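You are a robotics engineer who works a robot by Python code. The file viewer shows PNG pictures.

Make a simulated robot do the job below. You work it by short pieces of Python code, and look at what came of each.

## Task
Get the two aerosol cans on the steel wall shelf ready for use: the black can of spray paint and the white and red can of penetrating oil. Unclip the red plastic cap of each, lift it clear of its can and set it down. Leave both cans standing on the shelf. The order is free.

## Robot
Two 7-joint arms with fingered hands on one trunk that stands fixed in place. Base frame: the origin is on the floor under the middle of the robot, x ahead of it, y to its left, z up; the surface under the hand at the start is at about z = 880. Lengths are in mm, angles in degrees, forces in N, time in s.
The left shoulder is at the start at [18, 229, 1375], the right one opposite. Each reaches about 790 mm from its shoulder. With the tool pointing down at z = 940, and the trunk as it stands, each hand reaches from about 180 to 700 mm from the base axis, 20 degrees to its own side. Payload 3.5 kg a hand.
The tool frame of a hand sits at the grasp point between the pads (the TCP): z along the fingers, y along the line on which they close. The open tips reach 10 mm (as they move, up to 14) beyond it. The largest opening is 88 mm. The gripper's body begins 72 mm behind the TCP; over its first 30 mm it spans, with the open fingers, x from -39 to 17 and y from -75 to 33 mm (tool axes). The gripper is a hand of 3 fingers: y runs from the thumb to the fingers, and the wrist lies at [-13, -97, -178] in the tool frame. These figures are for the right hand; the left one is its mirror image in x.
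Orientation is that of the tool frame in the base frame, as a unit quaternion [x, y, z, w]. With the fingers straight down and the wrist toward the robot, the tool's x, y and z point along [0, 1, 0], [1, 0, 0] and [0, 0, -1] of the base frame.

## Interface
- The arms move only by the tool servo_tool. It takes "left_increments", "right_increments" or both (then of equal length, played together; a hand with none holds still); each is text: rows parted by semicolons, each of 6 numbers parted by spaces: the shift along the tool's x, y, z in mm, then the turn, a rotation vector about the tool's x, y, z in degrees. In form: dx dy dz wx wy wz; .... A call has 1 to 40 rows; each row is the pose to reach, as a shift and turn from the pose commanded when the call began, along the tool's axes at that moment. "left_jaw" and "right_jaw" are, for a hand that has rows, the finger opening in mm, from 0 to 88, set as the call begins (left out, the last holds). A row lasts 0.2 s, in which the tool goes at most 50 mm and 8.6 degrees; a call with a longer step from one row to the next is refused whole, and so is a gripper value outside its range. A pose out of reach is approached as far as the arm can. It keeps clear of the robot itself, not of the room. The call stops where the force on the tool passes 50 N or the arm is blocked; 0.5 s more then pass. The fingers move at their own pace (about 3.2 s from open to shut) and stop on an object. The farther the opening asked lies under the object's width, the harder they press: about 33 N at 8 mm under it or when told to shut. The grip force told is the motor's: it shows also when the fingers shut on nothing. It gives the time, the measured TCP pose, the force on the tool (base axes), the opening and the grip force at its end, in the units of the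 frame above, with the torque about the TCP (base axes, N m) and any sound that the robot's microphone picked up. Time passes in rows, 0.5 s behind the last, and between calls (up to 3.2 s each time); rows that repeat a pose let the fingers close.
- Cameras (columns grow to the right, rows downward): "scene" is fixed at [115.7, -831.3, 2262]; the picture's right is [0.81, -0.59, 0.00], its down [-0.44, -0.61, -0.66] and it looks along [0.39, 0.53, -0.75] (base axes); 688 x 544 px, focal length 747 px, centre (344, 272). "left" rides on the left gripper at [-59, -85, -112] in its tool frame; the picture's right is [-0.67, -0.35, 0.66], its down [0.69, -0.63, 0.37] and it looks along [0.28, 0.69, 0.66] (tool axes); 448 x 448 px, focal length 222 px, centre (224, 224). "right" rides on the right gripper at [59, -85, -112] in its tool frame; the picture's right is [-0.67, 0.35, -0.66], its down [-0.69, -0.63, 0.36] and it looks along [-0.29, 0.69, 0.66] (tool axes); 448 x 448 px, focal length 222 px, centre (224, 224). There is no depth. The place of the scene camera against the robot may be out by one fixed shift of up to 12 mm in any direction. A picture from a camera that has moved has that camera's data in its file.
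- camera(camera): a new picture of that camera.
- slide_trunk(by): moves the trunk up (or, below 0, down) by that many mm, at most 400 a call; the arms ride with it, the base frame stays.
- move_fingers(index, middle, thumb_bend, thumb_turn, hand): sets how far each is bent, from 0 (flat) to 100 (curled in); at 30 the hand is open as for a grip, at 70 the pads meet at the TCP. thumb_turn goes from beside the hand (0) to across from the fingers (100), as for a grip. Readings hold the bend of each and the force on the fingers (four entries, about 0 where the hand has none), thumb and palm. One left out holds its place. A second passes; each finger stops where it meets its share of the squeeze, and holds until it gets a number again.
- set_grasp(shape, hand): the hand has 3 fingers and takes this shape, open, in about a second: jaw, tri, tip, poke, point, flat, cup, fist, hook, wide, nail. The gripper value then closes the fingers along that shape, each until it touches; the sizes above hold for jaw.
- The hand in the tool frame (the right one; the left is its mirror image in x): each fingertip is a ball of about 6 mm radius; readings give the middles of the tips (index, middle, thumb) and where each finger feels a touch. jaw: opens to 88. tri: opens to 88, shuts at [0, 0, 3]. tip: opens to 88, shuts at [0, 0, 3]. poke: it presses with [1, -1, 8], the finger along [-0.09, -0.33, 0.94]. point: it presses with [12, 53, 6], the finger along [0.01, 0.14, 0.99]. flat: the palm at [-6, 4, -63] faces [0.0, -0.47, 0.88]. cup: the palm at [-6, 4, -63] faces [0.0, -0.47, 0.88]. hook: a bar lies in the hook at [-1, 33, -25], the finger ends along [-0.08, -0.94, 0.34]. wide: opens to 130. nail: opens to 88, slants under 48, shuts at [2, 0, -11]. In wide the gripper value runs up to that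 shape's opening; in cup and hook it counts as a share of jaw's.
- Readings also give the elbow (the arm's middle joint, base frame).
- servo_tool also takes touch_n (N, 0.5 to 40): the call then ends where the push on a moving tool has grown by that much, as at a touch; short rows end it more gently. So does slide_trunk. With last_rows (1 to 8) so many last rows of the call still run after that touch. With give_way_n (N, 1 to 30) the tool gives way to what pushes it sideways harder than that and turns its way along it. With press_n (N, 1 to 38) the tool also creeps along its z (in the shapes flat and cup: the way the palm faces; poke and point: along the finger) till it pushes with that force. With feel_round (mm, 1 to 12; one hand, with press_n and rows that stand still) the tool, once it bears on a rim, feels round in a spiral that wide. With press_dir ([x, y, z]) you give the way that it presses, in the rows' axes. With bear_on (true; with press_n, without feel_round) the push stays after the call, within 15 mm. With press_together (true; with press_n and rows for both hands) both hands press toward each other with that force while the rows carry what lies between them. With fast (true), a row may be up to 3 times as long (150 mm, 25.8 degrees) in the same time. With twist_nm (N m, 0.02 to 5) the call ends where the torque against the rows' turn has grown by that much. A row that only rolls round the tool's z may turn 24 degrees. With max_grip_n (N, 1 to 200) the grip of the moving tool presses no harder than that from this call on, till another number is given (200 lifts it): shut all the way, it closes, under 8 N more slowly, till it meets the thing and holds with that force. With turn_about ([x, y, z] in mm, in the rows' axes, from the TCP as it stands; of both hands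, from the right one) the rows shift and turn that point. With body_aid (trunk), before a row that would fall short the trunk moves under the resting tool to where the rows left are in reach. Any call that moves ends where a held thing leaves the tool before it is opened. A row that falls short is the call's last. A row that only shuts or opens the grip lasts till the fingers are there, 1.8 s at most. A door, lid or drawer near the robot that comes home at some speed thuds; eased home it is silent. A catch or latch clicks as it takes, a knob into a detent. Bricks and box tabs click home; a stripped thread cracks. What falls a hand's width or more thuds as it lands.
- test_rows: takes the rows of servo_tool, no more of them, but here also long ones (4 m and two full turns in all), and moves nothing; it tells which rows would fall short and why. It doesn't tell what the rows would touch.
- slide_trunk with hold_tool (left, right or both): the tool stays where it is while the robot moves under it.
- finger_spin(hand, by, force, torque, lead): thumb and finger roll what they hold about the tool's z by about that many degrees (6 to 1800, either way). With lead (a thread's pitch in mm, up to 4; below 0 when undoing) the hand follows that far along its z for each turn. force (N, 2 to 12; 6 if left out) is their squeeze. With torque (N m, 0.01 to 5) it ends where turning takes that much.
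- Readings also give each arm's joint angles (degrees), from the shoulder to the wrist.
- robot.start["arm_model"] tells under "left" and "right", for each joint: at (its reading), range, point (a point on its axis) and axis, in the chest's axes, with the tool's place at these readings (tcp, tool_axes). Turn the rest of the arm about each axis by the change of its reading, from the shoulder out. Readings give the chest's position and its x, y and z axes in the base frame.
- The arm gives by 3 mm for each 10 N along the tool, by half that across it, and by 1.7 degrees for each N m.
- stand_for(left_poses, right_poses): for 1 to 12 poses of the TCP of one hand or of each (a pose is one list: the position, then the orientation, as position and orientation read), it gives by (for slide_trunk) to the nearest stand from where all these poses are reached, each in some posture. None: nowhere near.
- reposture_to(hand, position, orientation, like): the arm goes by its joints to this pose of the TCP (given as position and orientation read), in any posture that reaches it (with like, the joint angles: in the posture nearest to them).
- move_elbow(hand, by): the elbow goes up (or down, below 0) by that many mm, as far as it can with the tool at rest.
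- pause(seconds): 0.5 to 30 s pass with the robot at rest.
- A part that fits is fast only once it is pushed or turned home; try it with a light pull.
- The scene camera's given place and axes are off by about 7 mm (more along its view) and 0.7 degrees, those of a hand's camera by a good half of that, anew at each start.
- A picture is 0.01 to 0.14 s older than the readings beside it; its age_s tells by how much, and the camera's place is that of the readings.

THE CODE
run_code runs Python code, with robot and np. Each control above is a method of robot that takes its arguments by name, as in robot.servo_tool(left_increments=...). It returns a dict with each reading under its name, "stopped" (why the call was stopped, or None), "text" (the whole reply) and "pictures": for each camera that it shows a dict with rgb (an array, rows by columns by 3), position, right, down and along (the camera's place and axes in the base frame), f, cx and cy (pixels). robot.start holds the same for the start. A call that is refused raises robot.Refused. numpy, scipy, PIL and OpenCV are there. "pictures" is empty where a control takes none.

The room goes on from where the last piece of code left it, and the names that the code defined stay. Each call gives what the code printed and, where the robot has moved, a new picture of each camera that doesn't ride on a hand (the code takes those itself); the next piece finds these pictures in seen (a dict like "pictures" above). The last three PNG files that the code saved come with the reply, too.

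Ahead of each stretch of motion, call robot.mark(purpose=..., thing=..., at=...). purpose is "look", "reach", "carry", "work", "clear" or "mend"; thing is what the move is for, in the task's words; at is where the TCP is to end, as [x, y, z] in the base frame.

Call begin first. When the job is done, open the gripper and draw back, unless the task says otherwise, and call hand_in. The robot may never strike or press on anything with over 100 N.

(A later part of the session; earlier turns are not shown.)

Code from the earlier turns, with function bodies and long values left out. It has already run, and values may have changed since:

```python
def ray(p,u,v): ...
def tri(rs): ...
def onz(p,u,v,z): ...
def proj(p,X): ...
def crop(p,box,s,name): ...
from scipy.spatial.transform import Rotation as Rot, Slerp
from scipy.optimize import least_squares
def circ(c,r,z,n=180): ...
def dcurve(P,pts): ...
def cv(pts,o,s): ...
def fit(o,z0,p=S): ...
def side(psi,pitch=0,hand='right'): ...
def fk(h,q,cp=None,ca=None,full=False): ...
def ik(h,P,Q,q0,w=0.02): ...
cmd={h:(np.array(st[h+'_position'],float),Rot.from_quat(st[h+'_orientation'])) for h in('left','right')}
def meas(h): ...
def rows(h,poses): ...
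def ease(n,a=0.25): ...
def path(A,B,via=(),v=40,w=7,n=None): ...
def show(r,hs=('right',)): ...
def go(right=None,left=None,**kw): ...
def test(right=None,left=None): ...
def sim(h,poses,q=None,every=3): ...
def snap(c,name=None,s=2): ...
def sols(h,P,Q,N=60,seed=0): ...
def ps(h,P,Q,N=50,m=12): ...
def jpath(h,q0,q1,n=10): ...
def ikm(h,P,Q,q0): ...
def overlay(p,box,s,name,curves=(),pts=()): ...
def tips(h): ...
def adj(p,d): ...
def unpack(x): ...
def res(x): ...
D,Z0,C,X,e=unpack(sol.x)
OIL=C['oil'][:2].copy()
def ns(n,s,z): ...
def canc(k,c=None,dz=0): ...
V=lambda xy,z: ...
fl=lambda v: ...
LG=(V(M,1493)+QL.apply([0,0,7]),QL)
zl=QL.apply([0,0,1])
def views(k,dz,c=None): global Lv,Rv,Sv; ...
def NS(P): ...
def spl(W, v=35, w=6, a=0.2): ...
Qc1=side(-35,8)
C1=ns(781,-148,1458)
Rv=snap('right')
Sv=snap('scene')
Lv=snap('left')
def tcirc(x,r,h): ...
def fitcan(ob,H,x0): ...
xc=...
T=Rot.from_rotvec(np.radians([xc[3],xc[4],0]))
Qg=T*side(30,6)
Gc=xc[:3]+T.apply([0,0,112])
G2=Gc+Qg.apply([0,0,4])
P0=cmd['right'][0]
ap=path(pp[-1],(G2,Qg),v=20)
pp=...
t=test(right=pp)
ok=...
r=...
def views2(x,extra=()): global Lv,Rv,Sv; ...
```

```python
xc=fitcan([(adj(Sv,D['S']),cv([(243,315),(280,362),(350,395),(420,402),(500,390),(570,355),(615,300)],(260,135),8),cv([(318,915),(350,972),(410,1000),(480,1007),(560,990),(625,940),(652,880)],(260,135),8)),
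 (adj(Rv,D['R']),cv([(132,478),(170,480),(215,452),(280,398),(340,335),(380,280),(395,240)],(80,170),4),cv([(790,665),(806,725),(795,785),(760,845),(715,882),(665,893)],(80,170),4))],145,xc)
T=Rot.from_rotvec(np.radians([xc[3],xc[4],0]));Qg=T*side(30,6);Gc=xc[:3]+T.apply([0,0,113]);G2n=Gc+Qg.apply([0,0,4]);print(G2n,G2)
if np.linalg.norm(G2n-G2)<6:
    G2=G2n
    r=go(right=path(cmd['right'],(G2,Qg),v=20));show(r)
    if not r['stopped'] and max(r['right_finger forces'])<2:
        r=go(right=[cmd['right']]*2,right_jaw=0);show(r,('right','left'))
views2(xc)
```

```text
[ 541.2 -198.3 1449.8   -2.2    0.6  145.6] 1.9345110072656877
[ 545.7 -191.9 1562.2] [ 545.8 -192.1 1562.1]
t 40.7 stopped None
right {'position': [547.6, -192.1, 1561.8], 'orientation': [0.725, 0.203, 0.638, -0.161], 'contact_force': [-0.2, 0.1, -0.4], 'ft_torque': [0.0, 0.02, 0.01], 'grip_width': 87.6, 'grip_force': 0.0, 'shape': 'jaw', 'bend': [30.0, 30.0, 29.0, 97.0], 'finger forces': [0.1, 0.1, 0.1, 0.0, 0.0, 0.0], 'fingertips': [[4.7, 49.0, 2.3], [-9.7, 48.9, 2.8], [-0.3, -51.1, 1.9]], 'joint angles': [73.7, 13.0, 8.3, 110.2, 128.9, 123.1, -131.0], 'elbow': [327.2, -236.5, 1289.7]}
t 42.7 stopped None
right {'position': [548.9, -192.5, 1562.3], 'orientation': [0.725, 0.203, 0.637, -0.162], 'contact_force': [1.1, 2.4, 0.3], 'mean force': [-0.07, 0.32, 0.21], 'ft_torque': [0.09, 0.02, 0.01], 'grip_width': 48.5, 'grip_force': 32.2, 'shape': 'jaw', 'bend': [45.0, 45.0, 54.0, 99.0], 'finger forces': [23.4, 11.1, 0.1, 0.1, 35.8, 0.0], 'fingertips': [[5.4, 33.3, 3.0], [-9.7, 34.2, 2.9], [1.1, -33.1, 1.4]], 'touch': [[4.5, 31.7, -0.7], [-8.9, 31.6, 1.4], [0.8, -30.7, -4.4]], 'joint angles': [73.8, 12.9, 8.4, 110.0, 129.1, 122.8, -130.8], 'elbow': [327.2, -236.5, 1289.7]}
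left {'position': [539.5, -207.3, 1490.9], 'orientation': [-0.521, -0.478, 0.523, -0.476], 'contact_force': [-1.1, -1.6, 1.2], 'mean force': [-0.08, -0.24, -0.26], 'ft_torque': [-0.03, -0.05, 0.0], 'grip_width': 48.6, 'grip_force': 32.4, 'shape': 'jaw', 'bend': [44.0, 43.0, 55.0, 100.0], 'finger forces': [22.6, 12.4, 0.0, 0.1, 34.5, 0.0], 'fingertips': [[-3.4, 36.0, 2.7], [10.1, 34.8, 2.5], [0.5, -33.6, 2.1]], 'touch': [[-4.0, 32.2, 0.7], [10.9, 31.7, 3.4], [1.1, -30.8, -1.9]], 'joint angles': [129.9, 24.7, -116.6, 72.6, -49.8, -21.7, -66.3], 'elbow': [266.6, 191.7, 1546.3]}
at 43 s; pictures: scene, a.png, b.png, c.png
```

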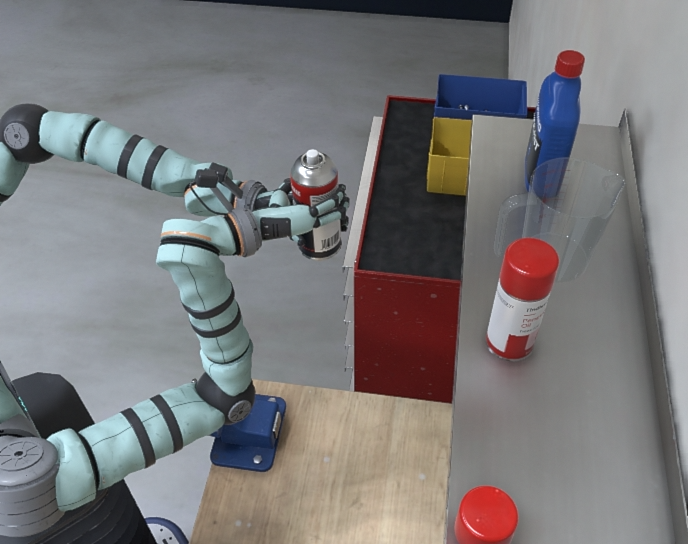

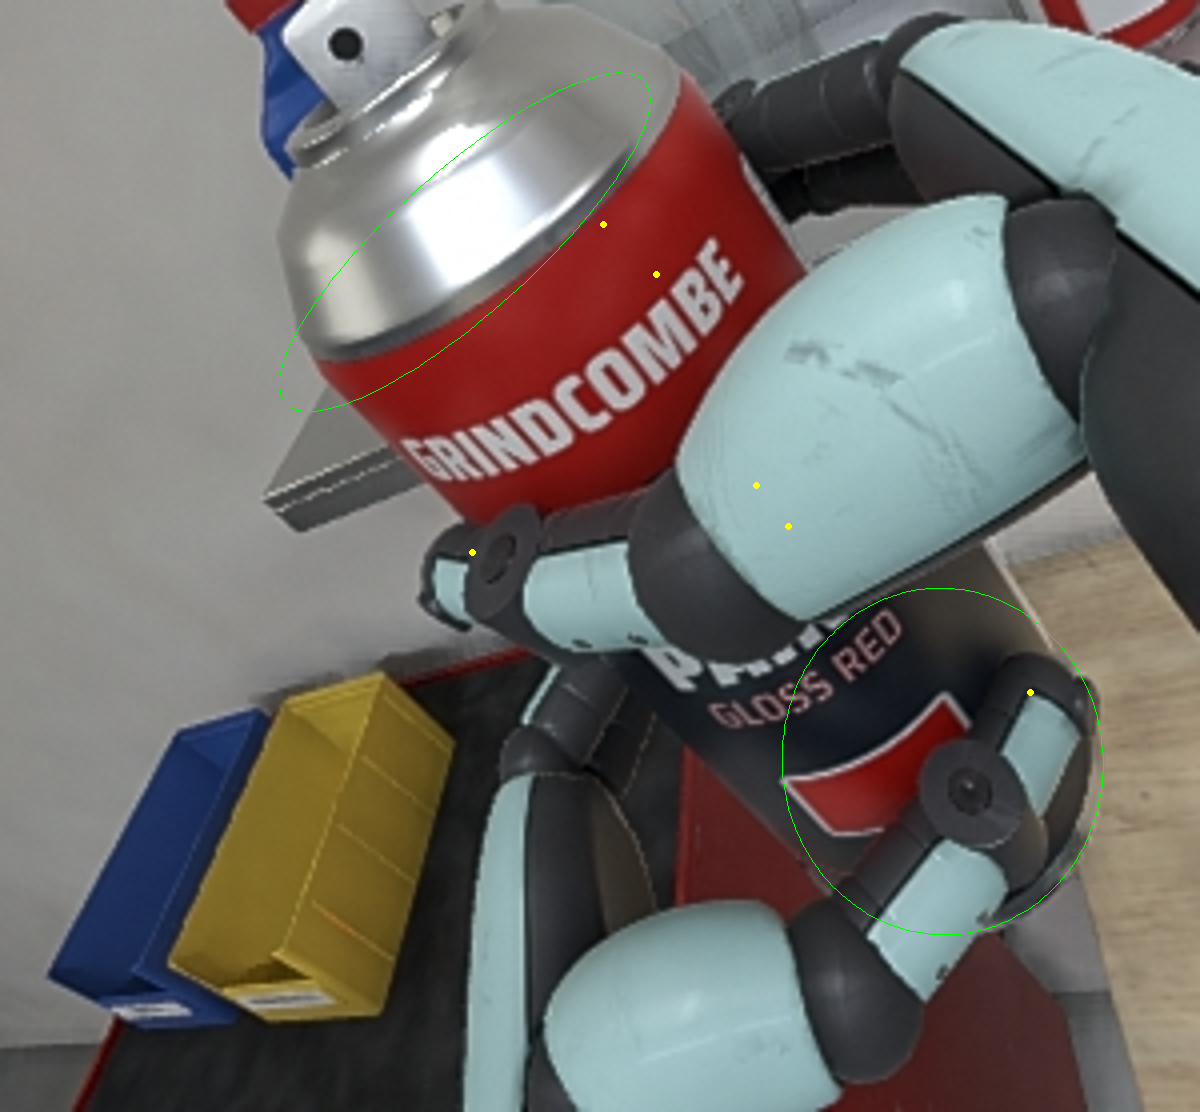

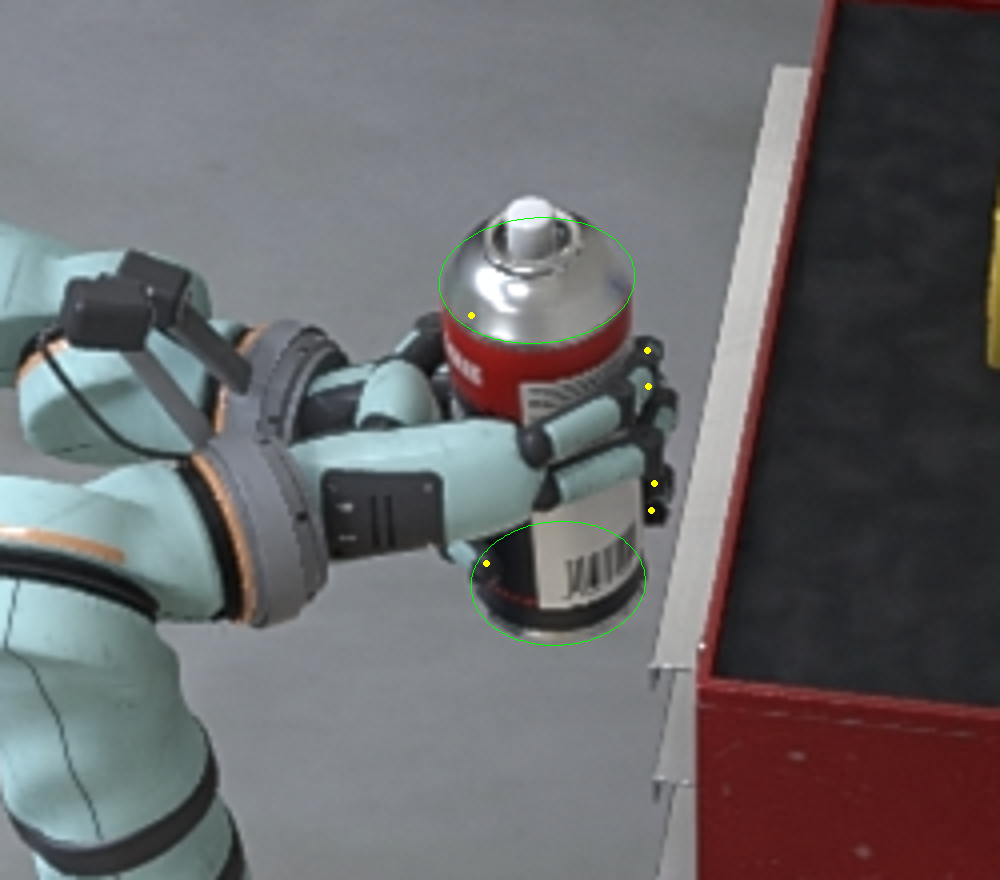

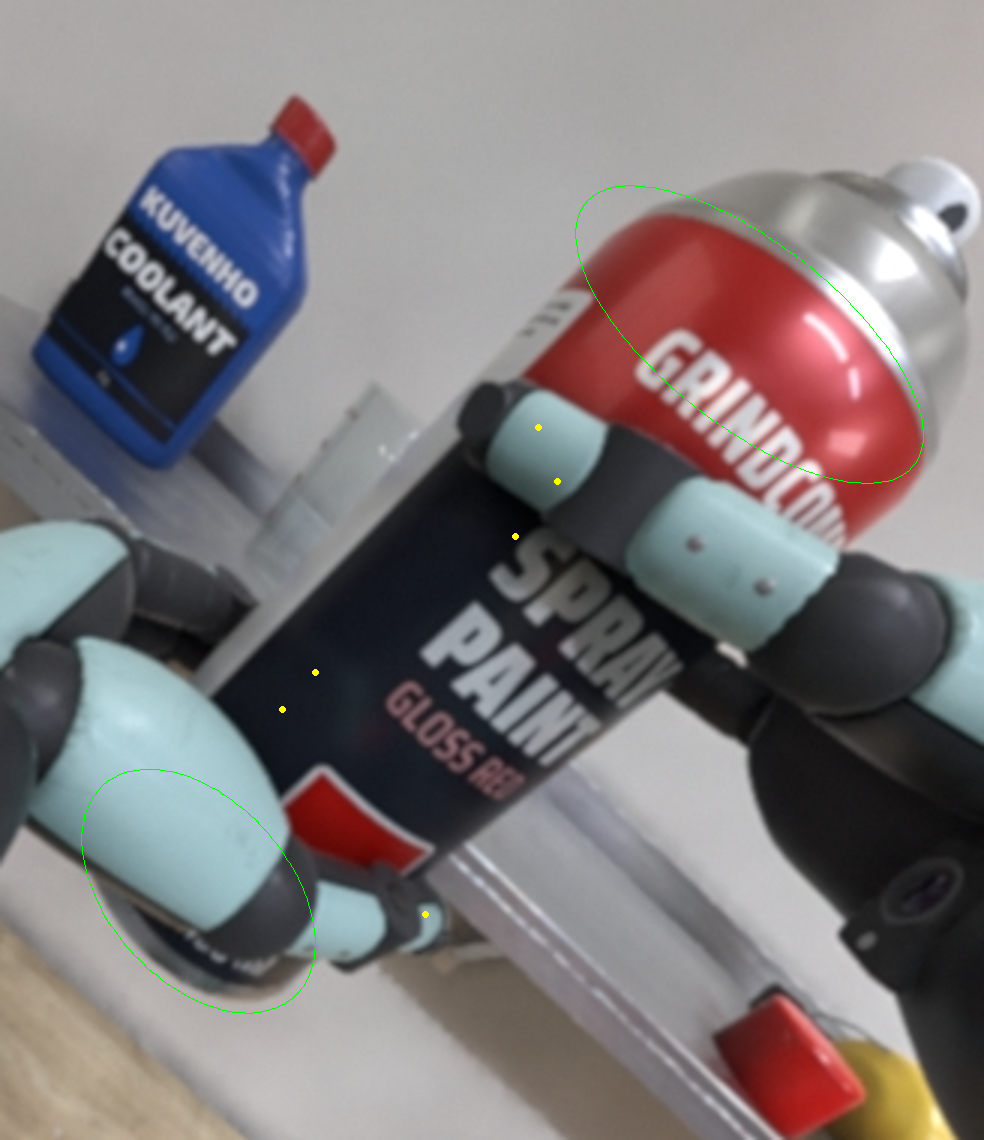

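```python
robot.mark(purpose='clear',thing='black can of spray paint',at=fl(LG[0]))
r=go(left=[cmd['left']],left_jaw=88);show(r,('right','left'))
Qs=side(-28,6);PS=ns(819,-80,1542)+side(-28).apply([0,0,7])
pp=spl([cmd['right'],(G2+zl*55+[0,0,3],side(29,6)),(V((520,-440),1578),side(2,6)),(PS+[0,0,12],Qs)],v=34,w=5)
t=test(right=pp);print(len(pp),t,min(np.linalg.norm(P[:2]-OIL) for P,Q in pp))
if t.startswith('every') and r['left_grip_width']>80 and r['right_finger forces'][4]>20:
    robot.mark(purpose='carry',thing='black can of spray paint',at=fl(PS))
    r=go(right=pp);show(r)
def views3(x,sb,lb):
    global Rv,Sv,Lv
    Rv=snap('right');Sv=snap('scene');Lv=snap('left')
    cc=[tcirc(x,33,x[5]),tcirc(x,32.5,0.7)]
    overlay(adj(Rv,D['R']),(120,150,400,448),4,'a.png',cc)
    overlay(adj(Sv,D['S']),sb,6,'b.png',cc)
    overlay(adj(Lv,D['L']),lb,7,'c.png',cc)
xs=np.r_[ns(819,-80,1442),0,0,145.5]
views3(xs,(440,370,600,544),(310,230,448,370))
```

```text
t 44.6 stopped None
right {'position': [548.8, -192.8, 1561.9], 'orientation': [0.725, 0.202, 0.639, -0.161], 'contact_force': [0.5, -0.3, -0.1], 'mean force': [-0.37, 0.42, -0.09], 'ft_torque': [0.03, -0.05, -0.02], 'grip_width': 48.0, 'grip_force': 33.3, 'shape': 'jaw', 'bend': [46.0, 45.0, 55.0, 99.0], 'finger forces': [23.4, 11.2, 0.0, 0.1, 35.2, 0.1], 'fingertips': [[5.4, 33.3, 3.0], [-9.7, 34.2, 2.9], [1.1, -33.1, 1.4]], 'touch': [[5.0, 32.8, -0.3], [-8.6, 30.6, 1.1], [1.2, -30.8, -3.8]], 'joint angles': [73.6, 12.9, 8.3, 110.1, 129.0, 122.8, -130.8], 'elbow': [323.7, -234.3, 1289.7]}
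left {'position': [539.9, -206.5, 1490.5], 'orientation': [-0.521, -0.478, 0.523, -0.476], 'contact_force': [-0.1, 0.6, -0.2], 'mean force': [0.06, -0.4, -1.18], 'ft_torque': [-0.01, -0.02, 0.01], 'grip_width': 84.3, 'grip_force': 0.0, 'shape': 'jaw', 'bend': [30.0, 30.0, 22.0, 98.0], 'finger forces': [0.0, 0.0, 0.0, 0.1, 0.0, 0.0], 'fingertips': [[-4.8, 50.7, 1.5], [9.7, 50.1, 3.5], [0.5, -50.2, 0.8]], 'joint angles': [130.0, 24.8, -116.7, 72.6, -49.7, -21.7, -66.4], 'elbow': [267.4, 189.4, 1548.6]}
17 every row is in reach
right fingertips at the last pose, as now bent (base frame): [[518.0, -670.0, 1558.0], [516.0, -670.0, 1544.0], [547.0, -611.0, 1554.0]] 136.245832910081
t 49.3 stopped None
right {'position': [530.2, -638.8, 1553.2], 'orientation': [0.722, -0.181, 0.648, 0.162], 'contact_force': [1.1, 0.1, -3.6], 'ft_torque': [-0.01, -0.06, 0.0], 'grip_width': 47.4, 'grip_force': 32.8, 'shape': 'jaw', 'bend': [46.0, 45.0, 55.0, 99.0], 'finger forces': [23.6, 11.0, 0.1, 0.0, 35.4, 0.1], 'fingertips': [[5.4, 33.3, 3.0], [-9.7, 34.2, 2.9], [1.1, -33.1, 1.4]], 'touch': [[5.2, 32.5, -1.8], [-9.0, 31.3, 2.2], [1.0, -31.1, -4.1]], 'joint angles': [68.9, 40.2, 27.8, 77.4, 116.8, 87.2, -106.9], 'elbow': [295.7, -384.5, 1315.3]}
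at 50 s; pictures: scene, a.png, b.png, c.png
```

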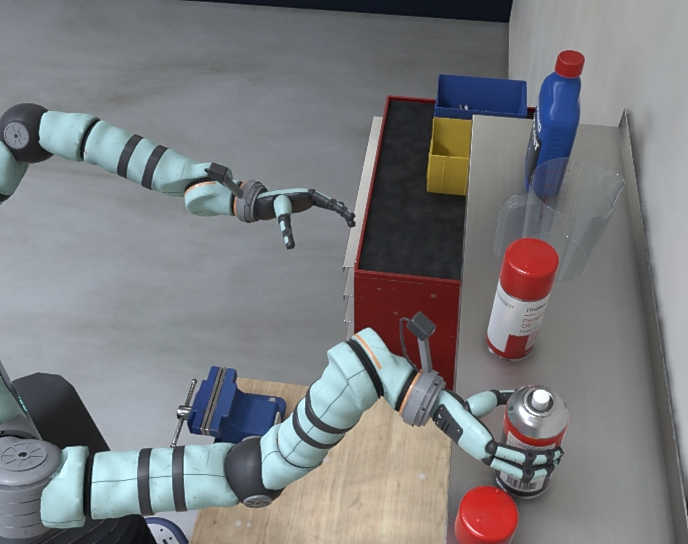

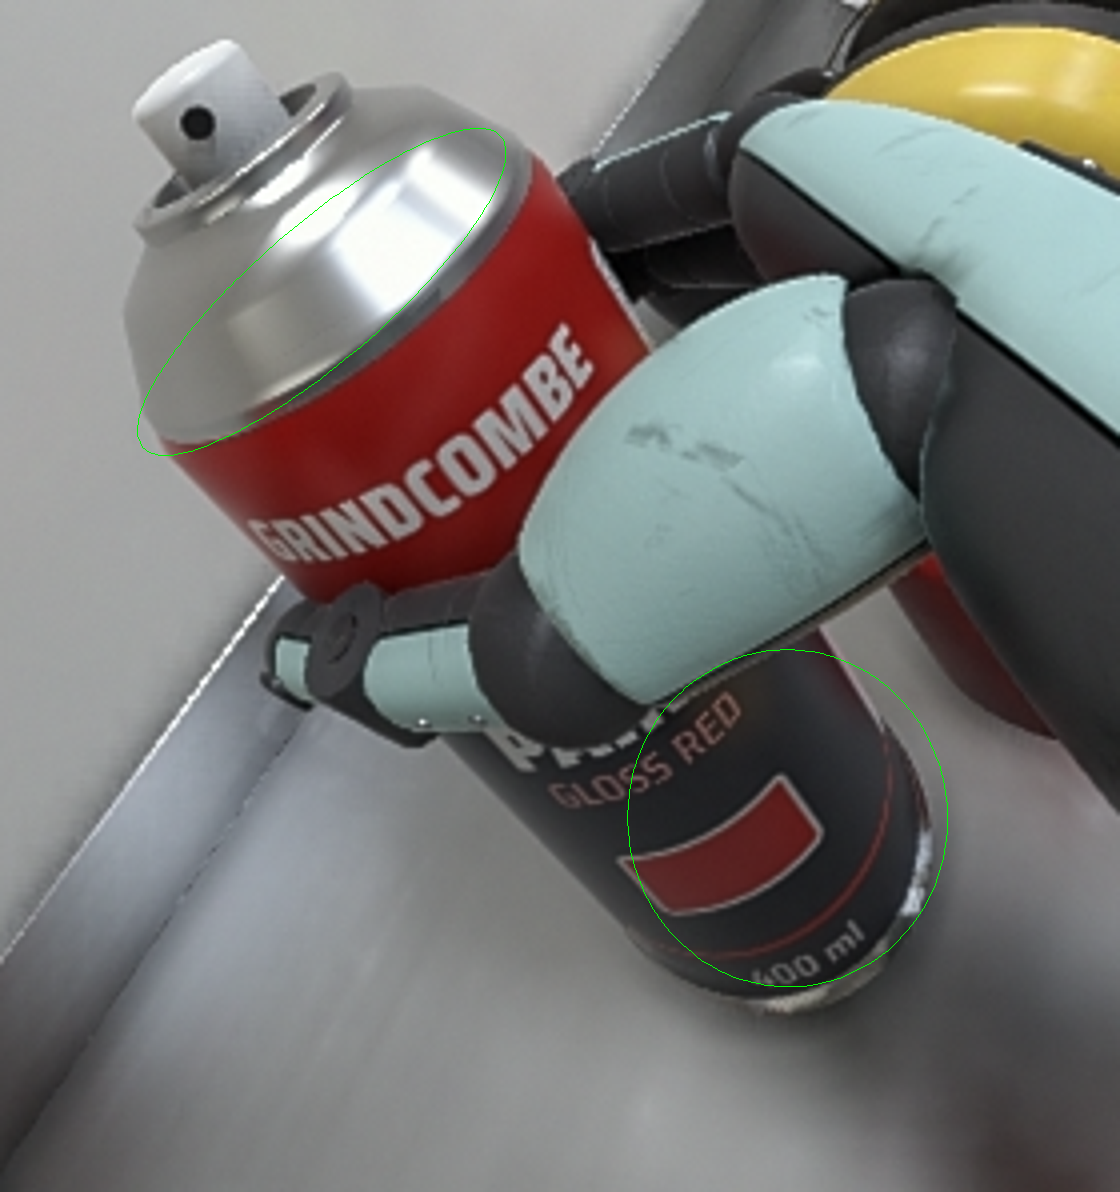

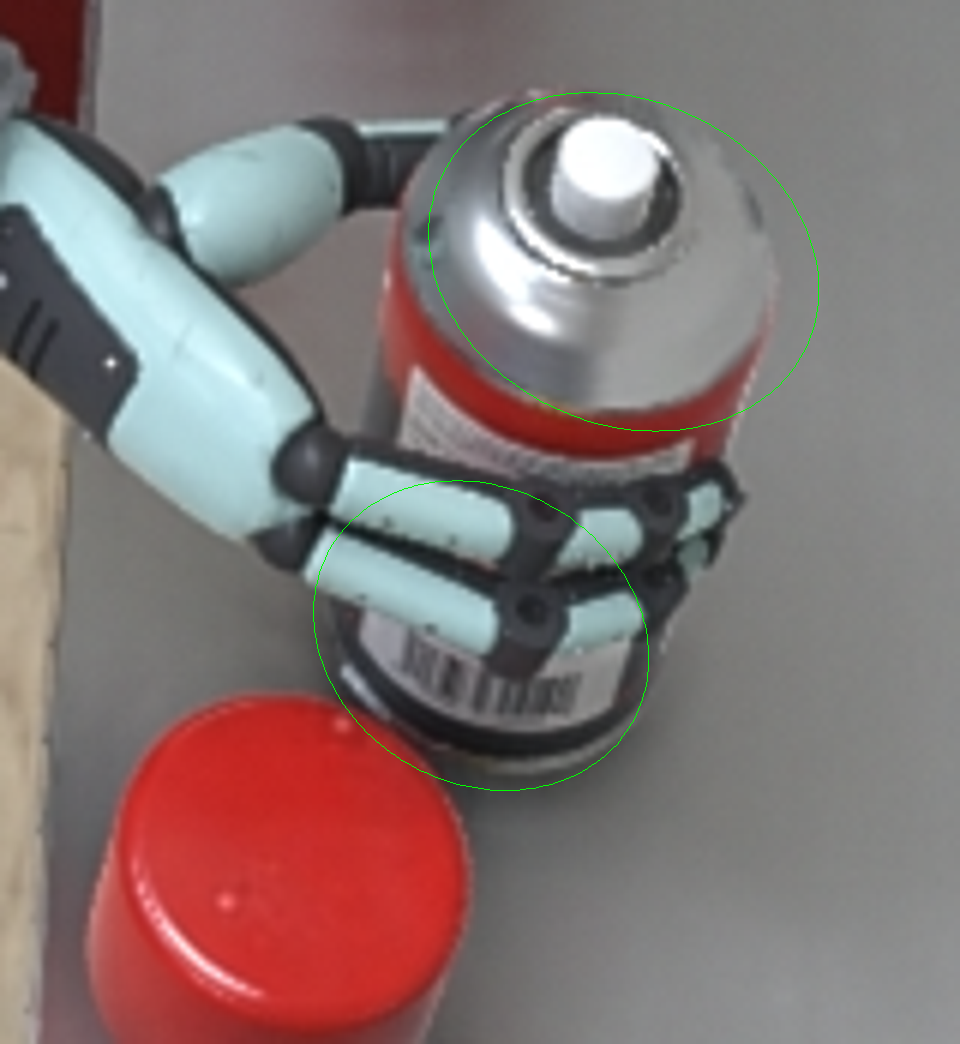

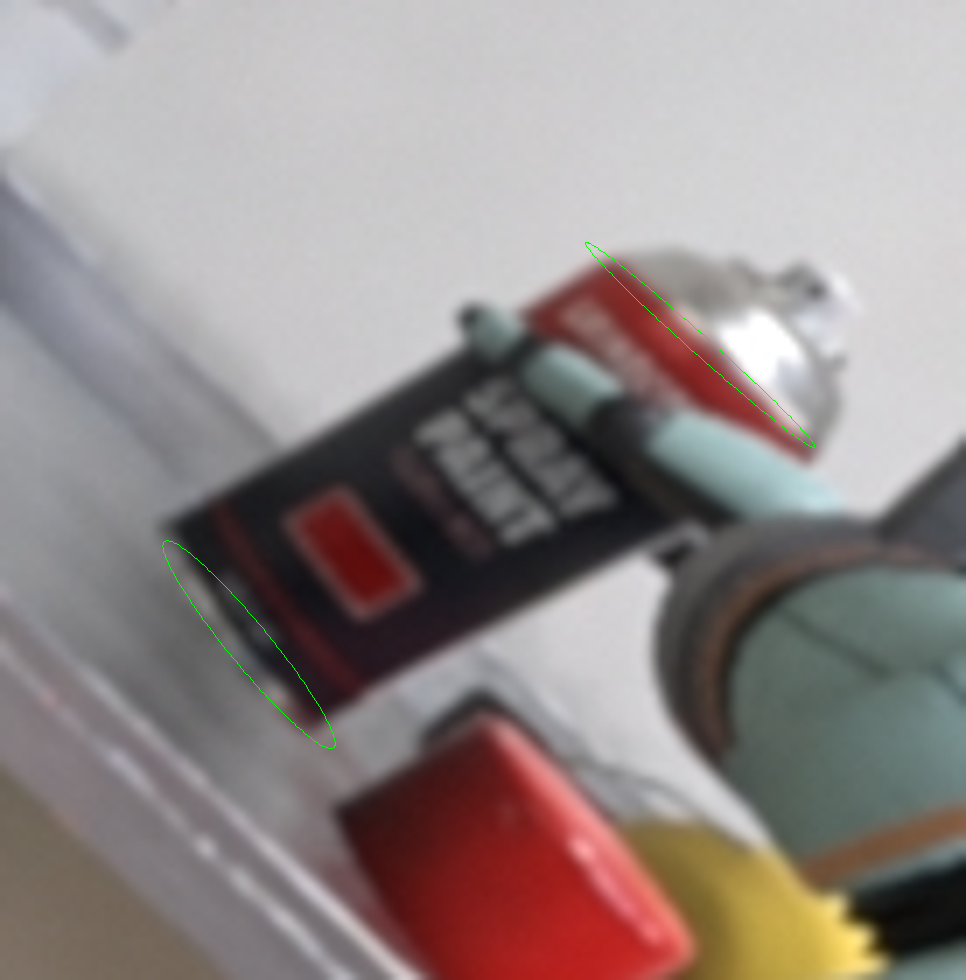

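```python
xs=fitcan([(adj(Sv,D['S']),cv([(398,240),(415,305),(470,365),(550,403),(630,412),(710,385),(762,325)],(440,370),6),cv([(335,660),(380,722),(450,763),(520,775),(590,755),(640,700)],(440,370),6)),
 (adj(Rv,D['R']),cv([(160,443),(215,443),(300,407),(390,347),(470,275),(520,205),(533,155)],(120,150),4),cv([(925,790),(940,850),(925,915),(880,975),(820,1012),(760,1015)],(120,150),4))],145.5,xs)
T=Rot.from_rotvec(np.radians([xs[3],xs[4],0]));P,Q=meas('right')
Qn=T.inv()*cmd['right'][1];off=T.inv().apply(P-xs[:3]);print(off)
Pn=np.r_[cmd['right'][0][:2]+side(-28).apply([0,0,3])[:2],Z0+off[2]];print(Pn,NS(Pn-off))
if np.hypot(xs[3],xs[4])<6:
    sl=Slerp([0,1],Rot.concatenate([cmd['right'][1],Qn]));P0=cmd['right'][0]
    pp=[(P0+(Pn+[0,0,4]-P0)*s,sl(s)) for s in(.33,.67,1)]+[(Pn+[0,0,z],Qn) for z in(2.5,1,-.5,-2,-3.5,-5,-6.5)]
    r=go(right=pp,touch_n=5);show(r)
views3(np.r_[Pn-off,0,0,145.5],(440,370,600,544),(310,230,448,370))
```

```text
[ 527.3 -633.5 1440.7   -1.4   -3.3  149.1] 2.094563361945274
[  9.5  -8.  112. ]
[ 531.4 -640.4 1542.1] [ 816.  -78. 1430.]
t 54.9 stopped stopped in row 10 (right hand): the force on the tool changed by as much as was asked; the commanded pose now lies on the row's line, as far along as the tool got
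right {'position': [532.2, -640.2, 1538.0], 'orientation': [0.743, -0.183, 0.624, 0.159], 'contact_force': [-0.8, 0.4, -2.0], 'ft_torque': [-0.03, 0.0, 0.0], 'grip_width': 47.4, 'grip_force': 32.8, 'shape': 'jaw', 'bend': [46.0, 45.0, 55.0, 99.0], 'finger forces': [23.5, 10.9, 0.0, 0.1, 35.6, 0.0], 'fingertips': [[5.4, 33.3, 3.0], [-9.7, 34.2, 2.9], [2.3, -32.3, 1.9]], 'touch': [[6.0, 32.2, -2.1], [-8.7, 31.4, 2.7], [0.7, -31.3, -4.3]], 'joint angles': [68.6, 40.2, 27.9, 76.4, 116.2, 89.1, -109.4], 'elbow': [292.9, -381.7, 1313.8]}
at 56 s; pictures: scene, a.png, b.png, c.png
```

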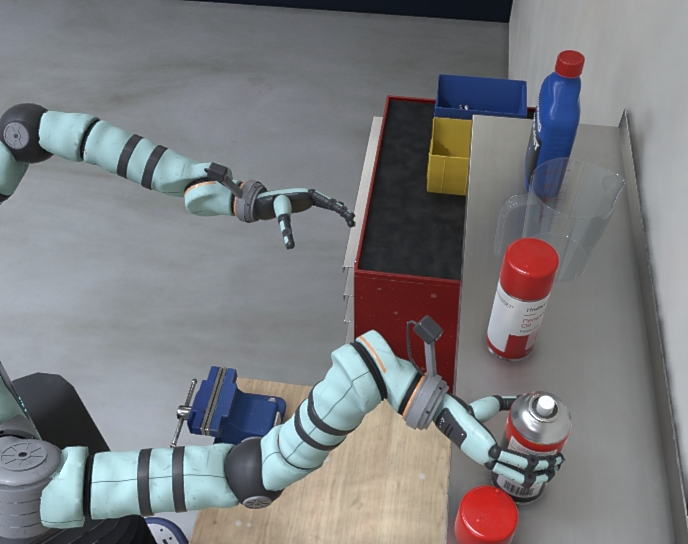

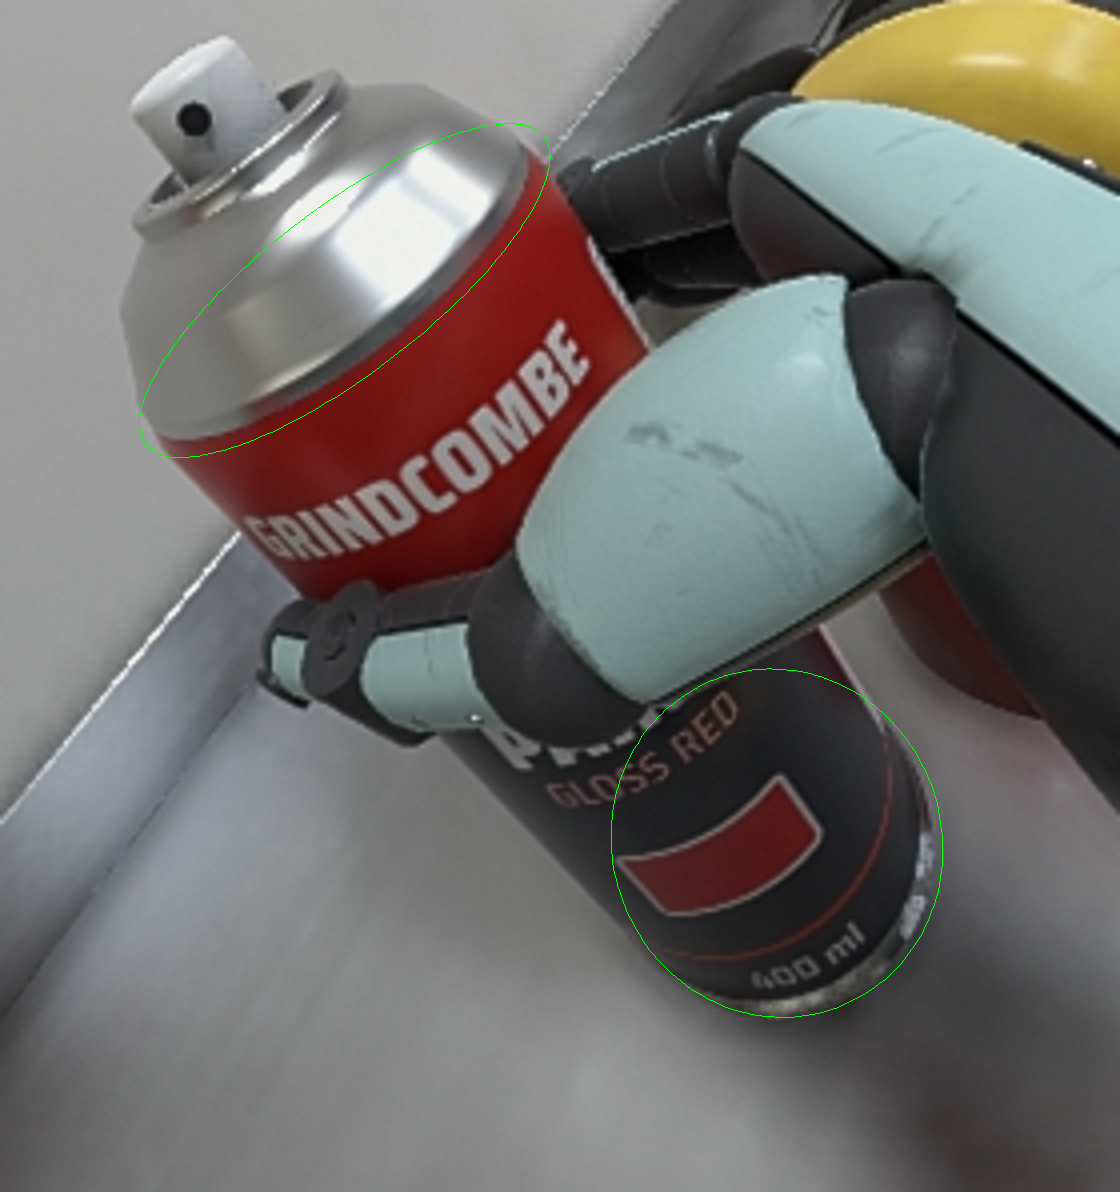

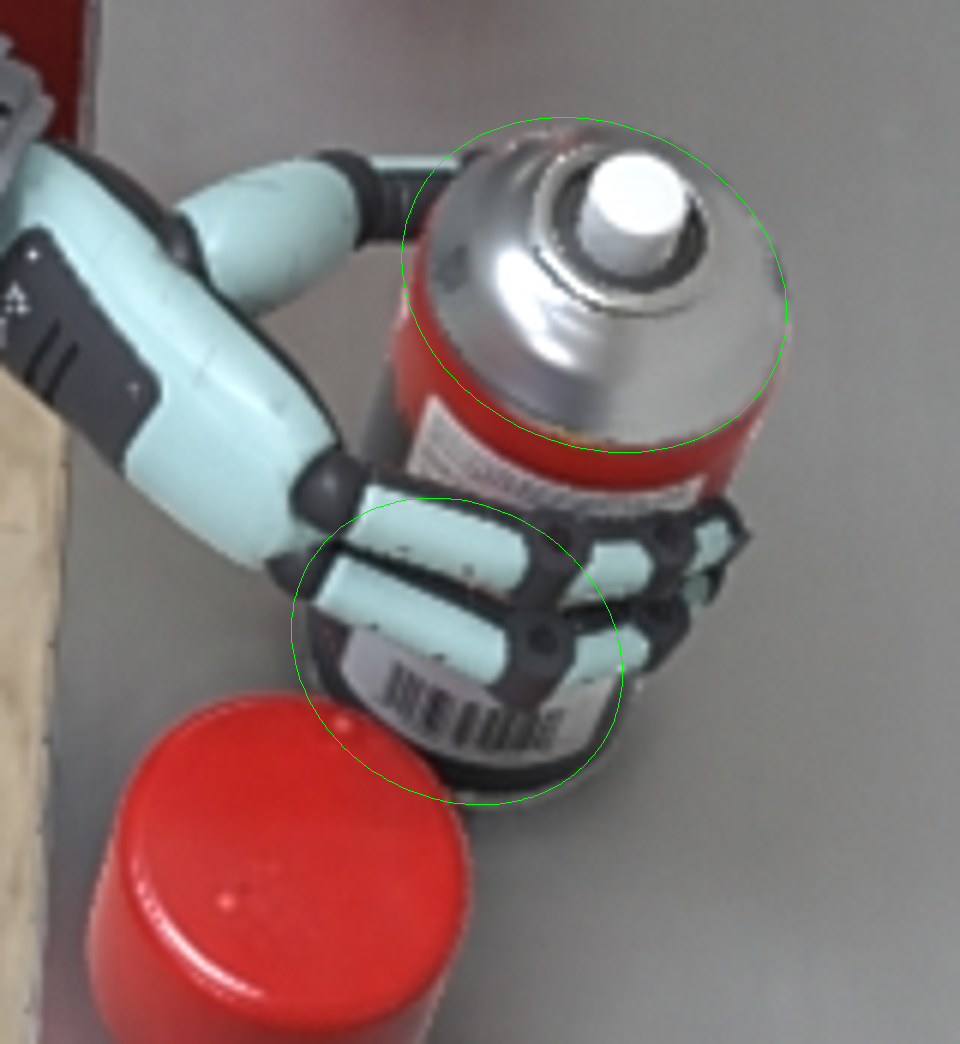

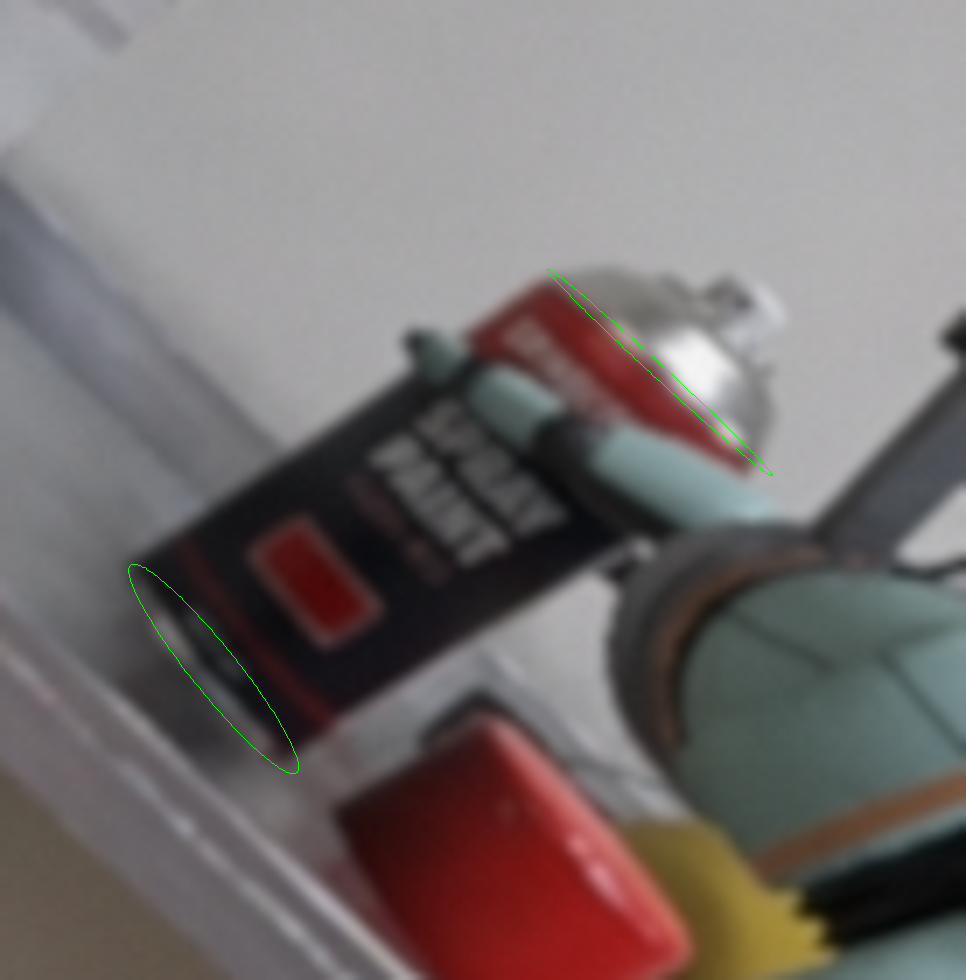

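```python
P0,Q0=cmd['right'];PNT2=np.array([523.,-632.])
Qo=side(-5,8);Go=V(OIL,1587)+Qo.apply([0,0,1.5])
pp=spl([cmd['right'],(P0-Q0.apply([0,0,62]),Q0),(V((490,-560),1575),side(-18,8)),(V((545,-485),1597),side(-8,8)),(Go-Qo.apply([0,0,65]),Qo)],v=38,w=6)
t=test(right=pp+[(Go,Qo),(Go+[0,0,25],Qo)]);print(len(pp),t)
def clear(pp,start,c):
    W=[start]+pp;m=1e9
    for A,B in zip(W[:-1],W[1:]):
        for s in np.linspace(0,1,6):
            loc=np.array([[0,50,3],[0,-50,1],[0,52,-20],[0,-44,-20]])
            tt=(1-s)*(A[0]+A[1].apply(loc))+s*(B[0]+B[1].apply(loc));m=min(m,(np.linalg.norm(tt[:,:2]-c[:2],axis=1)-39).min())
    return m
a,b=clear(pp,cmd['right'],PNT2),clear(pp,cmd['right'],OIL);print(a,b,clear(pp[1:],pp[0],PNT2))
if t.startswith('every') and a>3 and b>15:
    robot.mark(purpose='clear',thing='black can of spray paint',at=fl(P0-Q0.apply([0,0,62])))
    r=go(right=[cmd['right']],right_jaw=88);show(r)
    if r['right_grip_width']>80:
        robot.mark(purpose='reach',thing='red cap of the penetrating oil can',at=fl(Go))
        r=go(right=pp);show(r)
Rv=snap('right');Sv=snap('scene');Lv=snap('left')
overlay(adj(Rv,D['R']),(80,170,380,448),4,'a.png',canc('oil'),tips('right'))
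overlay(adj(Sv,D['S']),(380,200,620,544),3,'b.png',canc('oil'),tips('right'))
overlay(adj(Lv,D['L']),(230,160,448,390),4,'c.png',canc('oil'),tips('right'))
```

```text
9 every row is in reach
right fingertips at the last pose, as now bent (base frame): [[659.0, -518.0, 1617.0], [657.0, -519.0, 1603.0], [663.0, -452.0, 1614.0]]
2.775788138123474 39.034313358157576 4.434978962307255
at 59 s; pictures: scene, a.png, b.png, c.png
```

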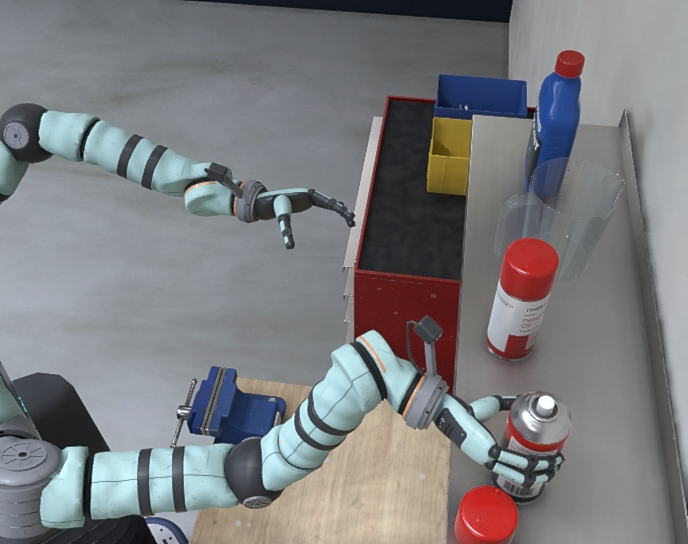

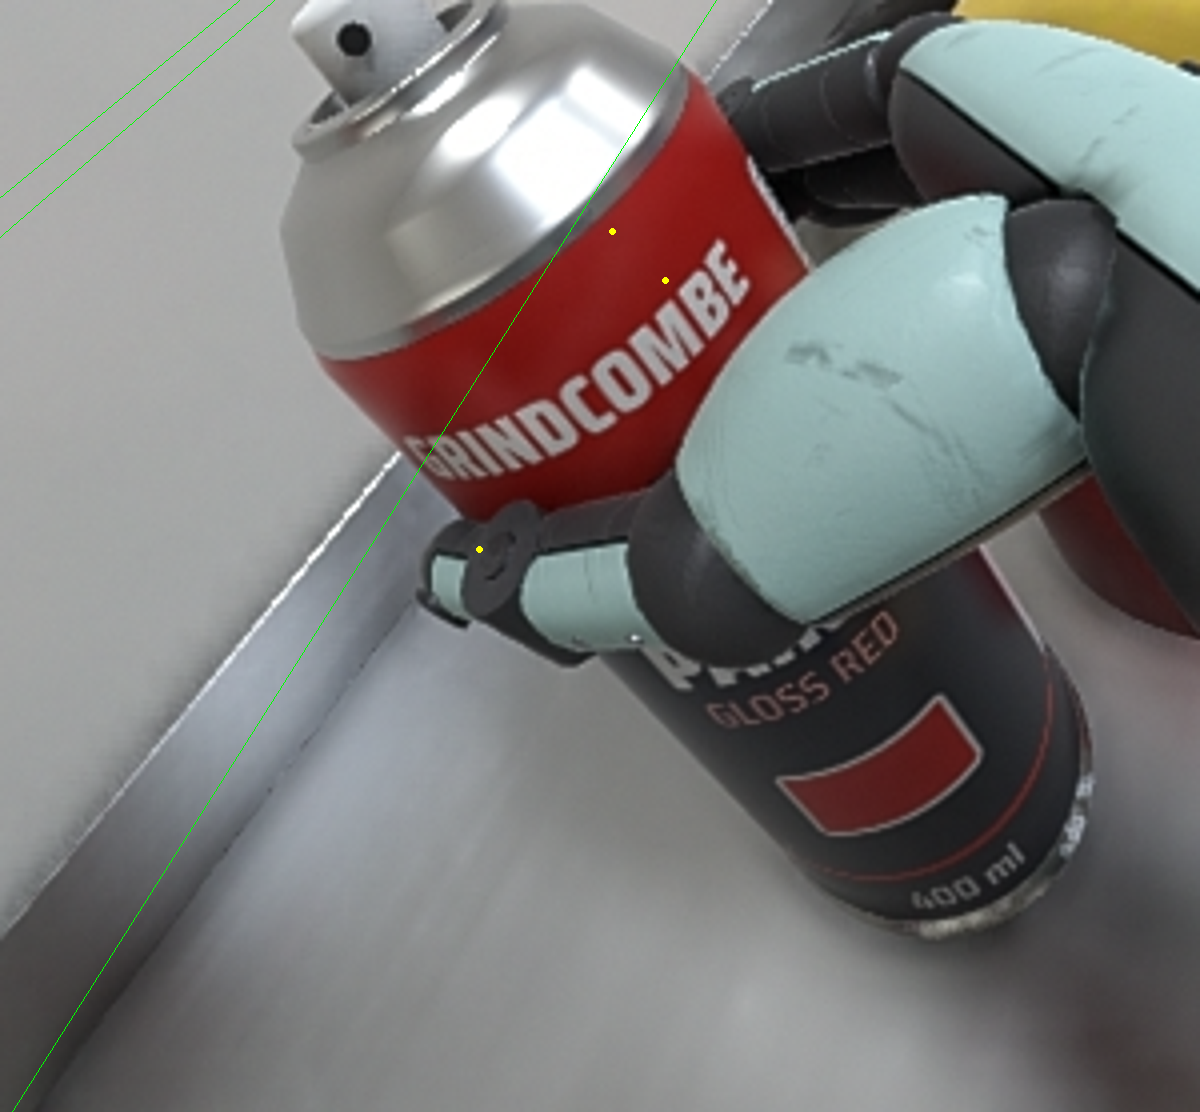

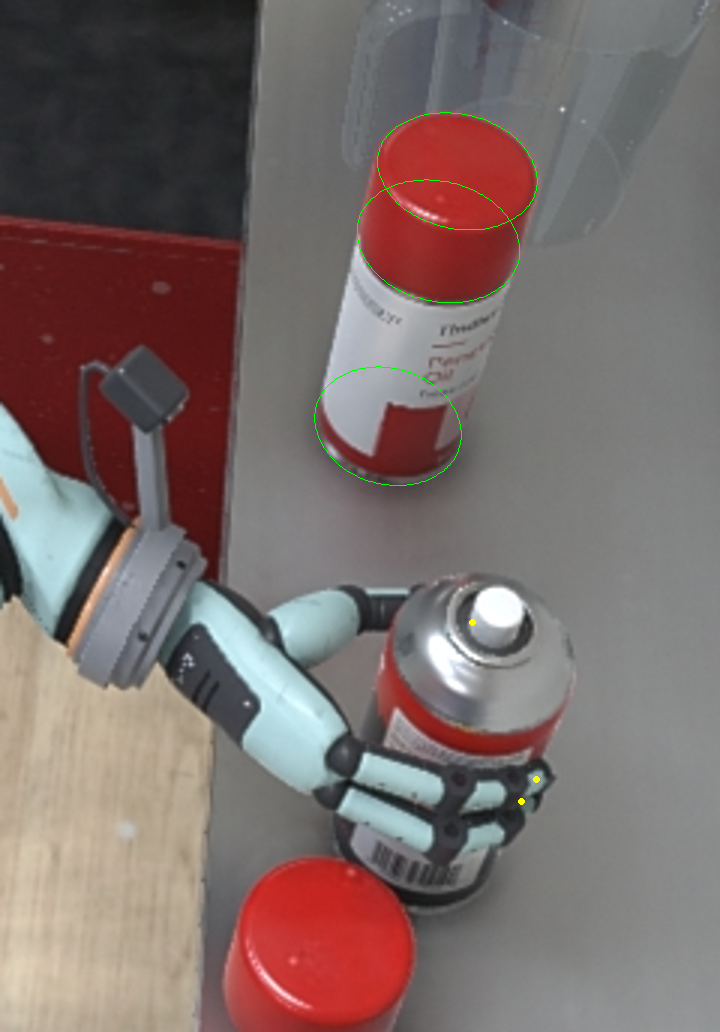

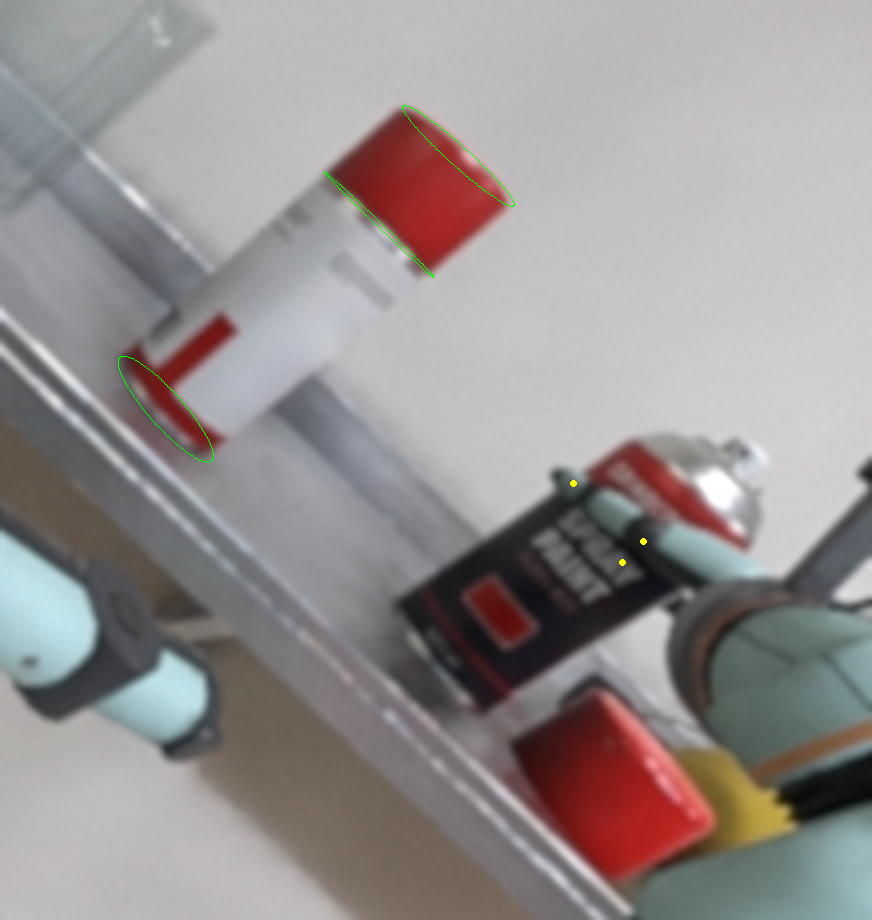

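```python
print(Q0.inv().apply(V(PNT2,P0[2])-P0))
pp=spl([cmd['right'],(P0-Q0.apply([0,0,35]),Q0),(P0-Q0.apply([0,0,70]),Q0),(V((480,-555),1575),side(-18,8)),(V((545,-482),1597),side(-7,8)),(Go-Qo.apply([0,0,60]),Qo),(Go,Qo)],v=32,w=6,a=.3)
print(len(pp),test(right=pp))
W=[cmd['right']]+pp
for A,B in zip(W[:-1],W[1:]):print(B[0],round(clear([B],A,PNT2),1),round(clear([B],A,OIL),1))
```

```text
[ -2.   -2.9 -11.8]
14 every row is in reach
right fingertips at the last pose, as now bent (base frame): [[659.0, -518.0, 1591.0], [657.0, -519.0, 1578.0], [663.0, -452.0, 1588.0]]
[ 524.8 -636.2 1539.5] 2.8 111.1
[ 510.7 -628.7 1542.2] 5.2 113.3
[ 489.5 -618.9 1545.8] 9.5 118.6
[ 471.8 -599.7 1553.5] 18.5 130.0
[ 475.8 -572.8 1567.1] 25.0 127.6
[ 483.5 -545.  1578.5] 23.1 119.3
[ 498.5 -518.3 1587.1] 24.5 107.7
[ 519.1 -495.1 1593.8] 33.0 94.6
[ 547.2 -481.8 1597. ] 48.5 75.7
[ 579.  -479.7 1596.1] 62.0 51.0
[ 610.2 -479.5 1594.3] 68.1 26.6
[ 633.7 -481.2 1591.2] 81.2 13.7
[ 649.5 -483.2 1588.4] 93.7 10.6
[ 657.8 -484.5 1586.8] 103.1 8.7
at 61 s; pictures: scene
```

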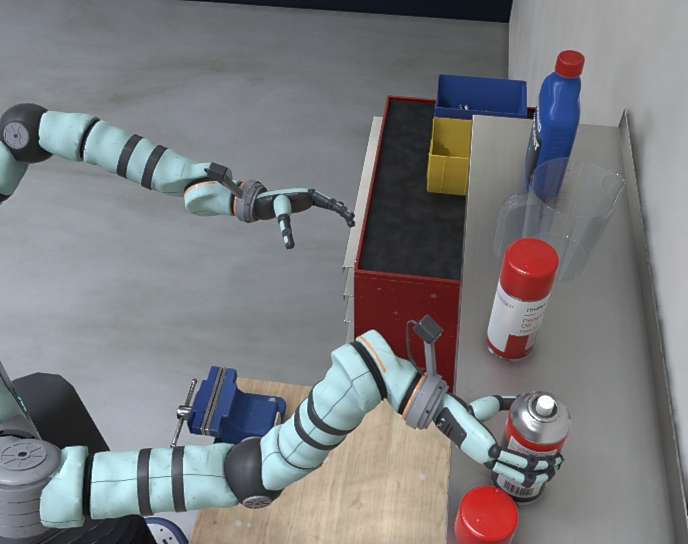

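```python
robot.mark(purpose='clear',thing='black can of spray paint',at=fl(P0-Q0.apply([0,0,70])))
r=go(right=[cmd['right']],right_jaw=88);show(r)
if r['right_grip_width']>80 and max(r['right_finger forces'])<1:
    robot.mark(purpose='reach',thing='red cap of the penetrating oil can',at=fl(Go))
    r=go(right=pp);show(r)
Rv=snap('right');Sv=snap('scene');Lv=snap('left')
overlay(adj(Rv,D['R']),(120,170,400,448),4,'a.png',canc('oil'),tips('right'))
overlay(adj(Sv,D['S']),(400,180,620,380),5,'b.png',canc('oil'),tips('right'))
overlay(adj(Lv,D['L']),(230,160,448,390),4,'c.png',canc('oil'),tips('right'))
P,Q=meas('right');print(Q.inv().apply(np.array([*OIL,P[2]])-P))
```

```text
t 64.0 stopped None
right {'position': [531.7, -640.4, 1540.3], 'orientation': [0.744, -0.182, 0.623, 0.159], 'contact_force': [0.1, 0.3, 0.0], 'mean force': [0.17, -0.19, -0.68], 'ft_torque': [0.0, -0.03, -0.03], 'grip_width': 81.2, 'grip_force': 0.0, 'shape': 'jaw', 'bend': [31.0, 30.0, 35.0, 97.0], 'finger forces': [0.0, 0.0, 0.1, 0.1, 0.0, 0.1], 'fingertips': [[5.0, 49.2, 2.5], [-9.6, 50.4, 2.6], [0.4, -49.3, 1.4]], 'joint angles': [68.8, 40.3, 27.8, 76.3, 116.2, 89.1, -109.6], 'elbow': [293.6, -383.7, 1313.7]}
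t 67.4 stopped None
right {'position': [657.3, -482.8, 1587.6], 'orientation': [0.754, -0.035, 0.655, 0.028], 'contact_force': [-0.4, 0.4, -0.3], 'ft_torque': [0.02, -0.02, 0.01], 'grip_width': 80.9, 'grip_force': 0.1, 'shape': 'jaw', 'bend': [31.0, 30.0, 35.0, 97.0], 'finger forces': [0.0, 0.0, 0.0, 0.1, 0.0, 0.0], 'fingertips': [[5.0, 49.2, 2.5], [-9.6, 50.4, 2.6], [0.4, -49.3, 1.4]], 'joint angles': [84.1, 30.0, 22.5, 61.5, 126.2, 79.9, -105.9], 'elbow': [323.2, -307.6, 1369.5]}
[-0.1  1.6 -0.8]
at 69 s; pictures: scene, a.png, b.png, c.png
```

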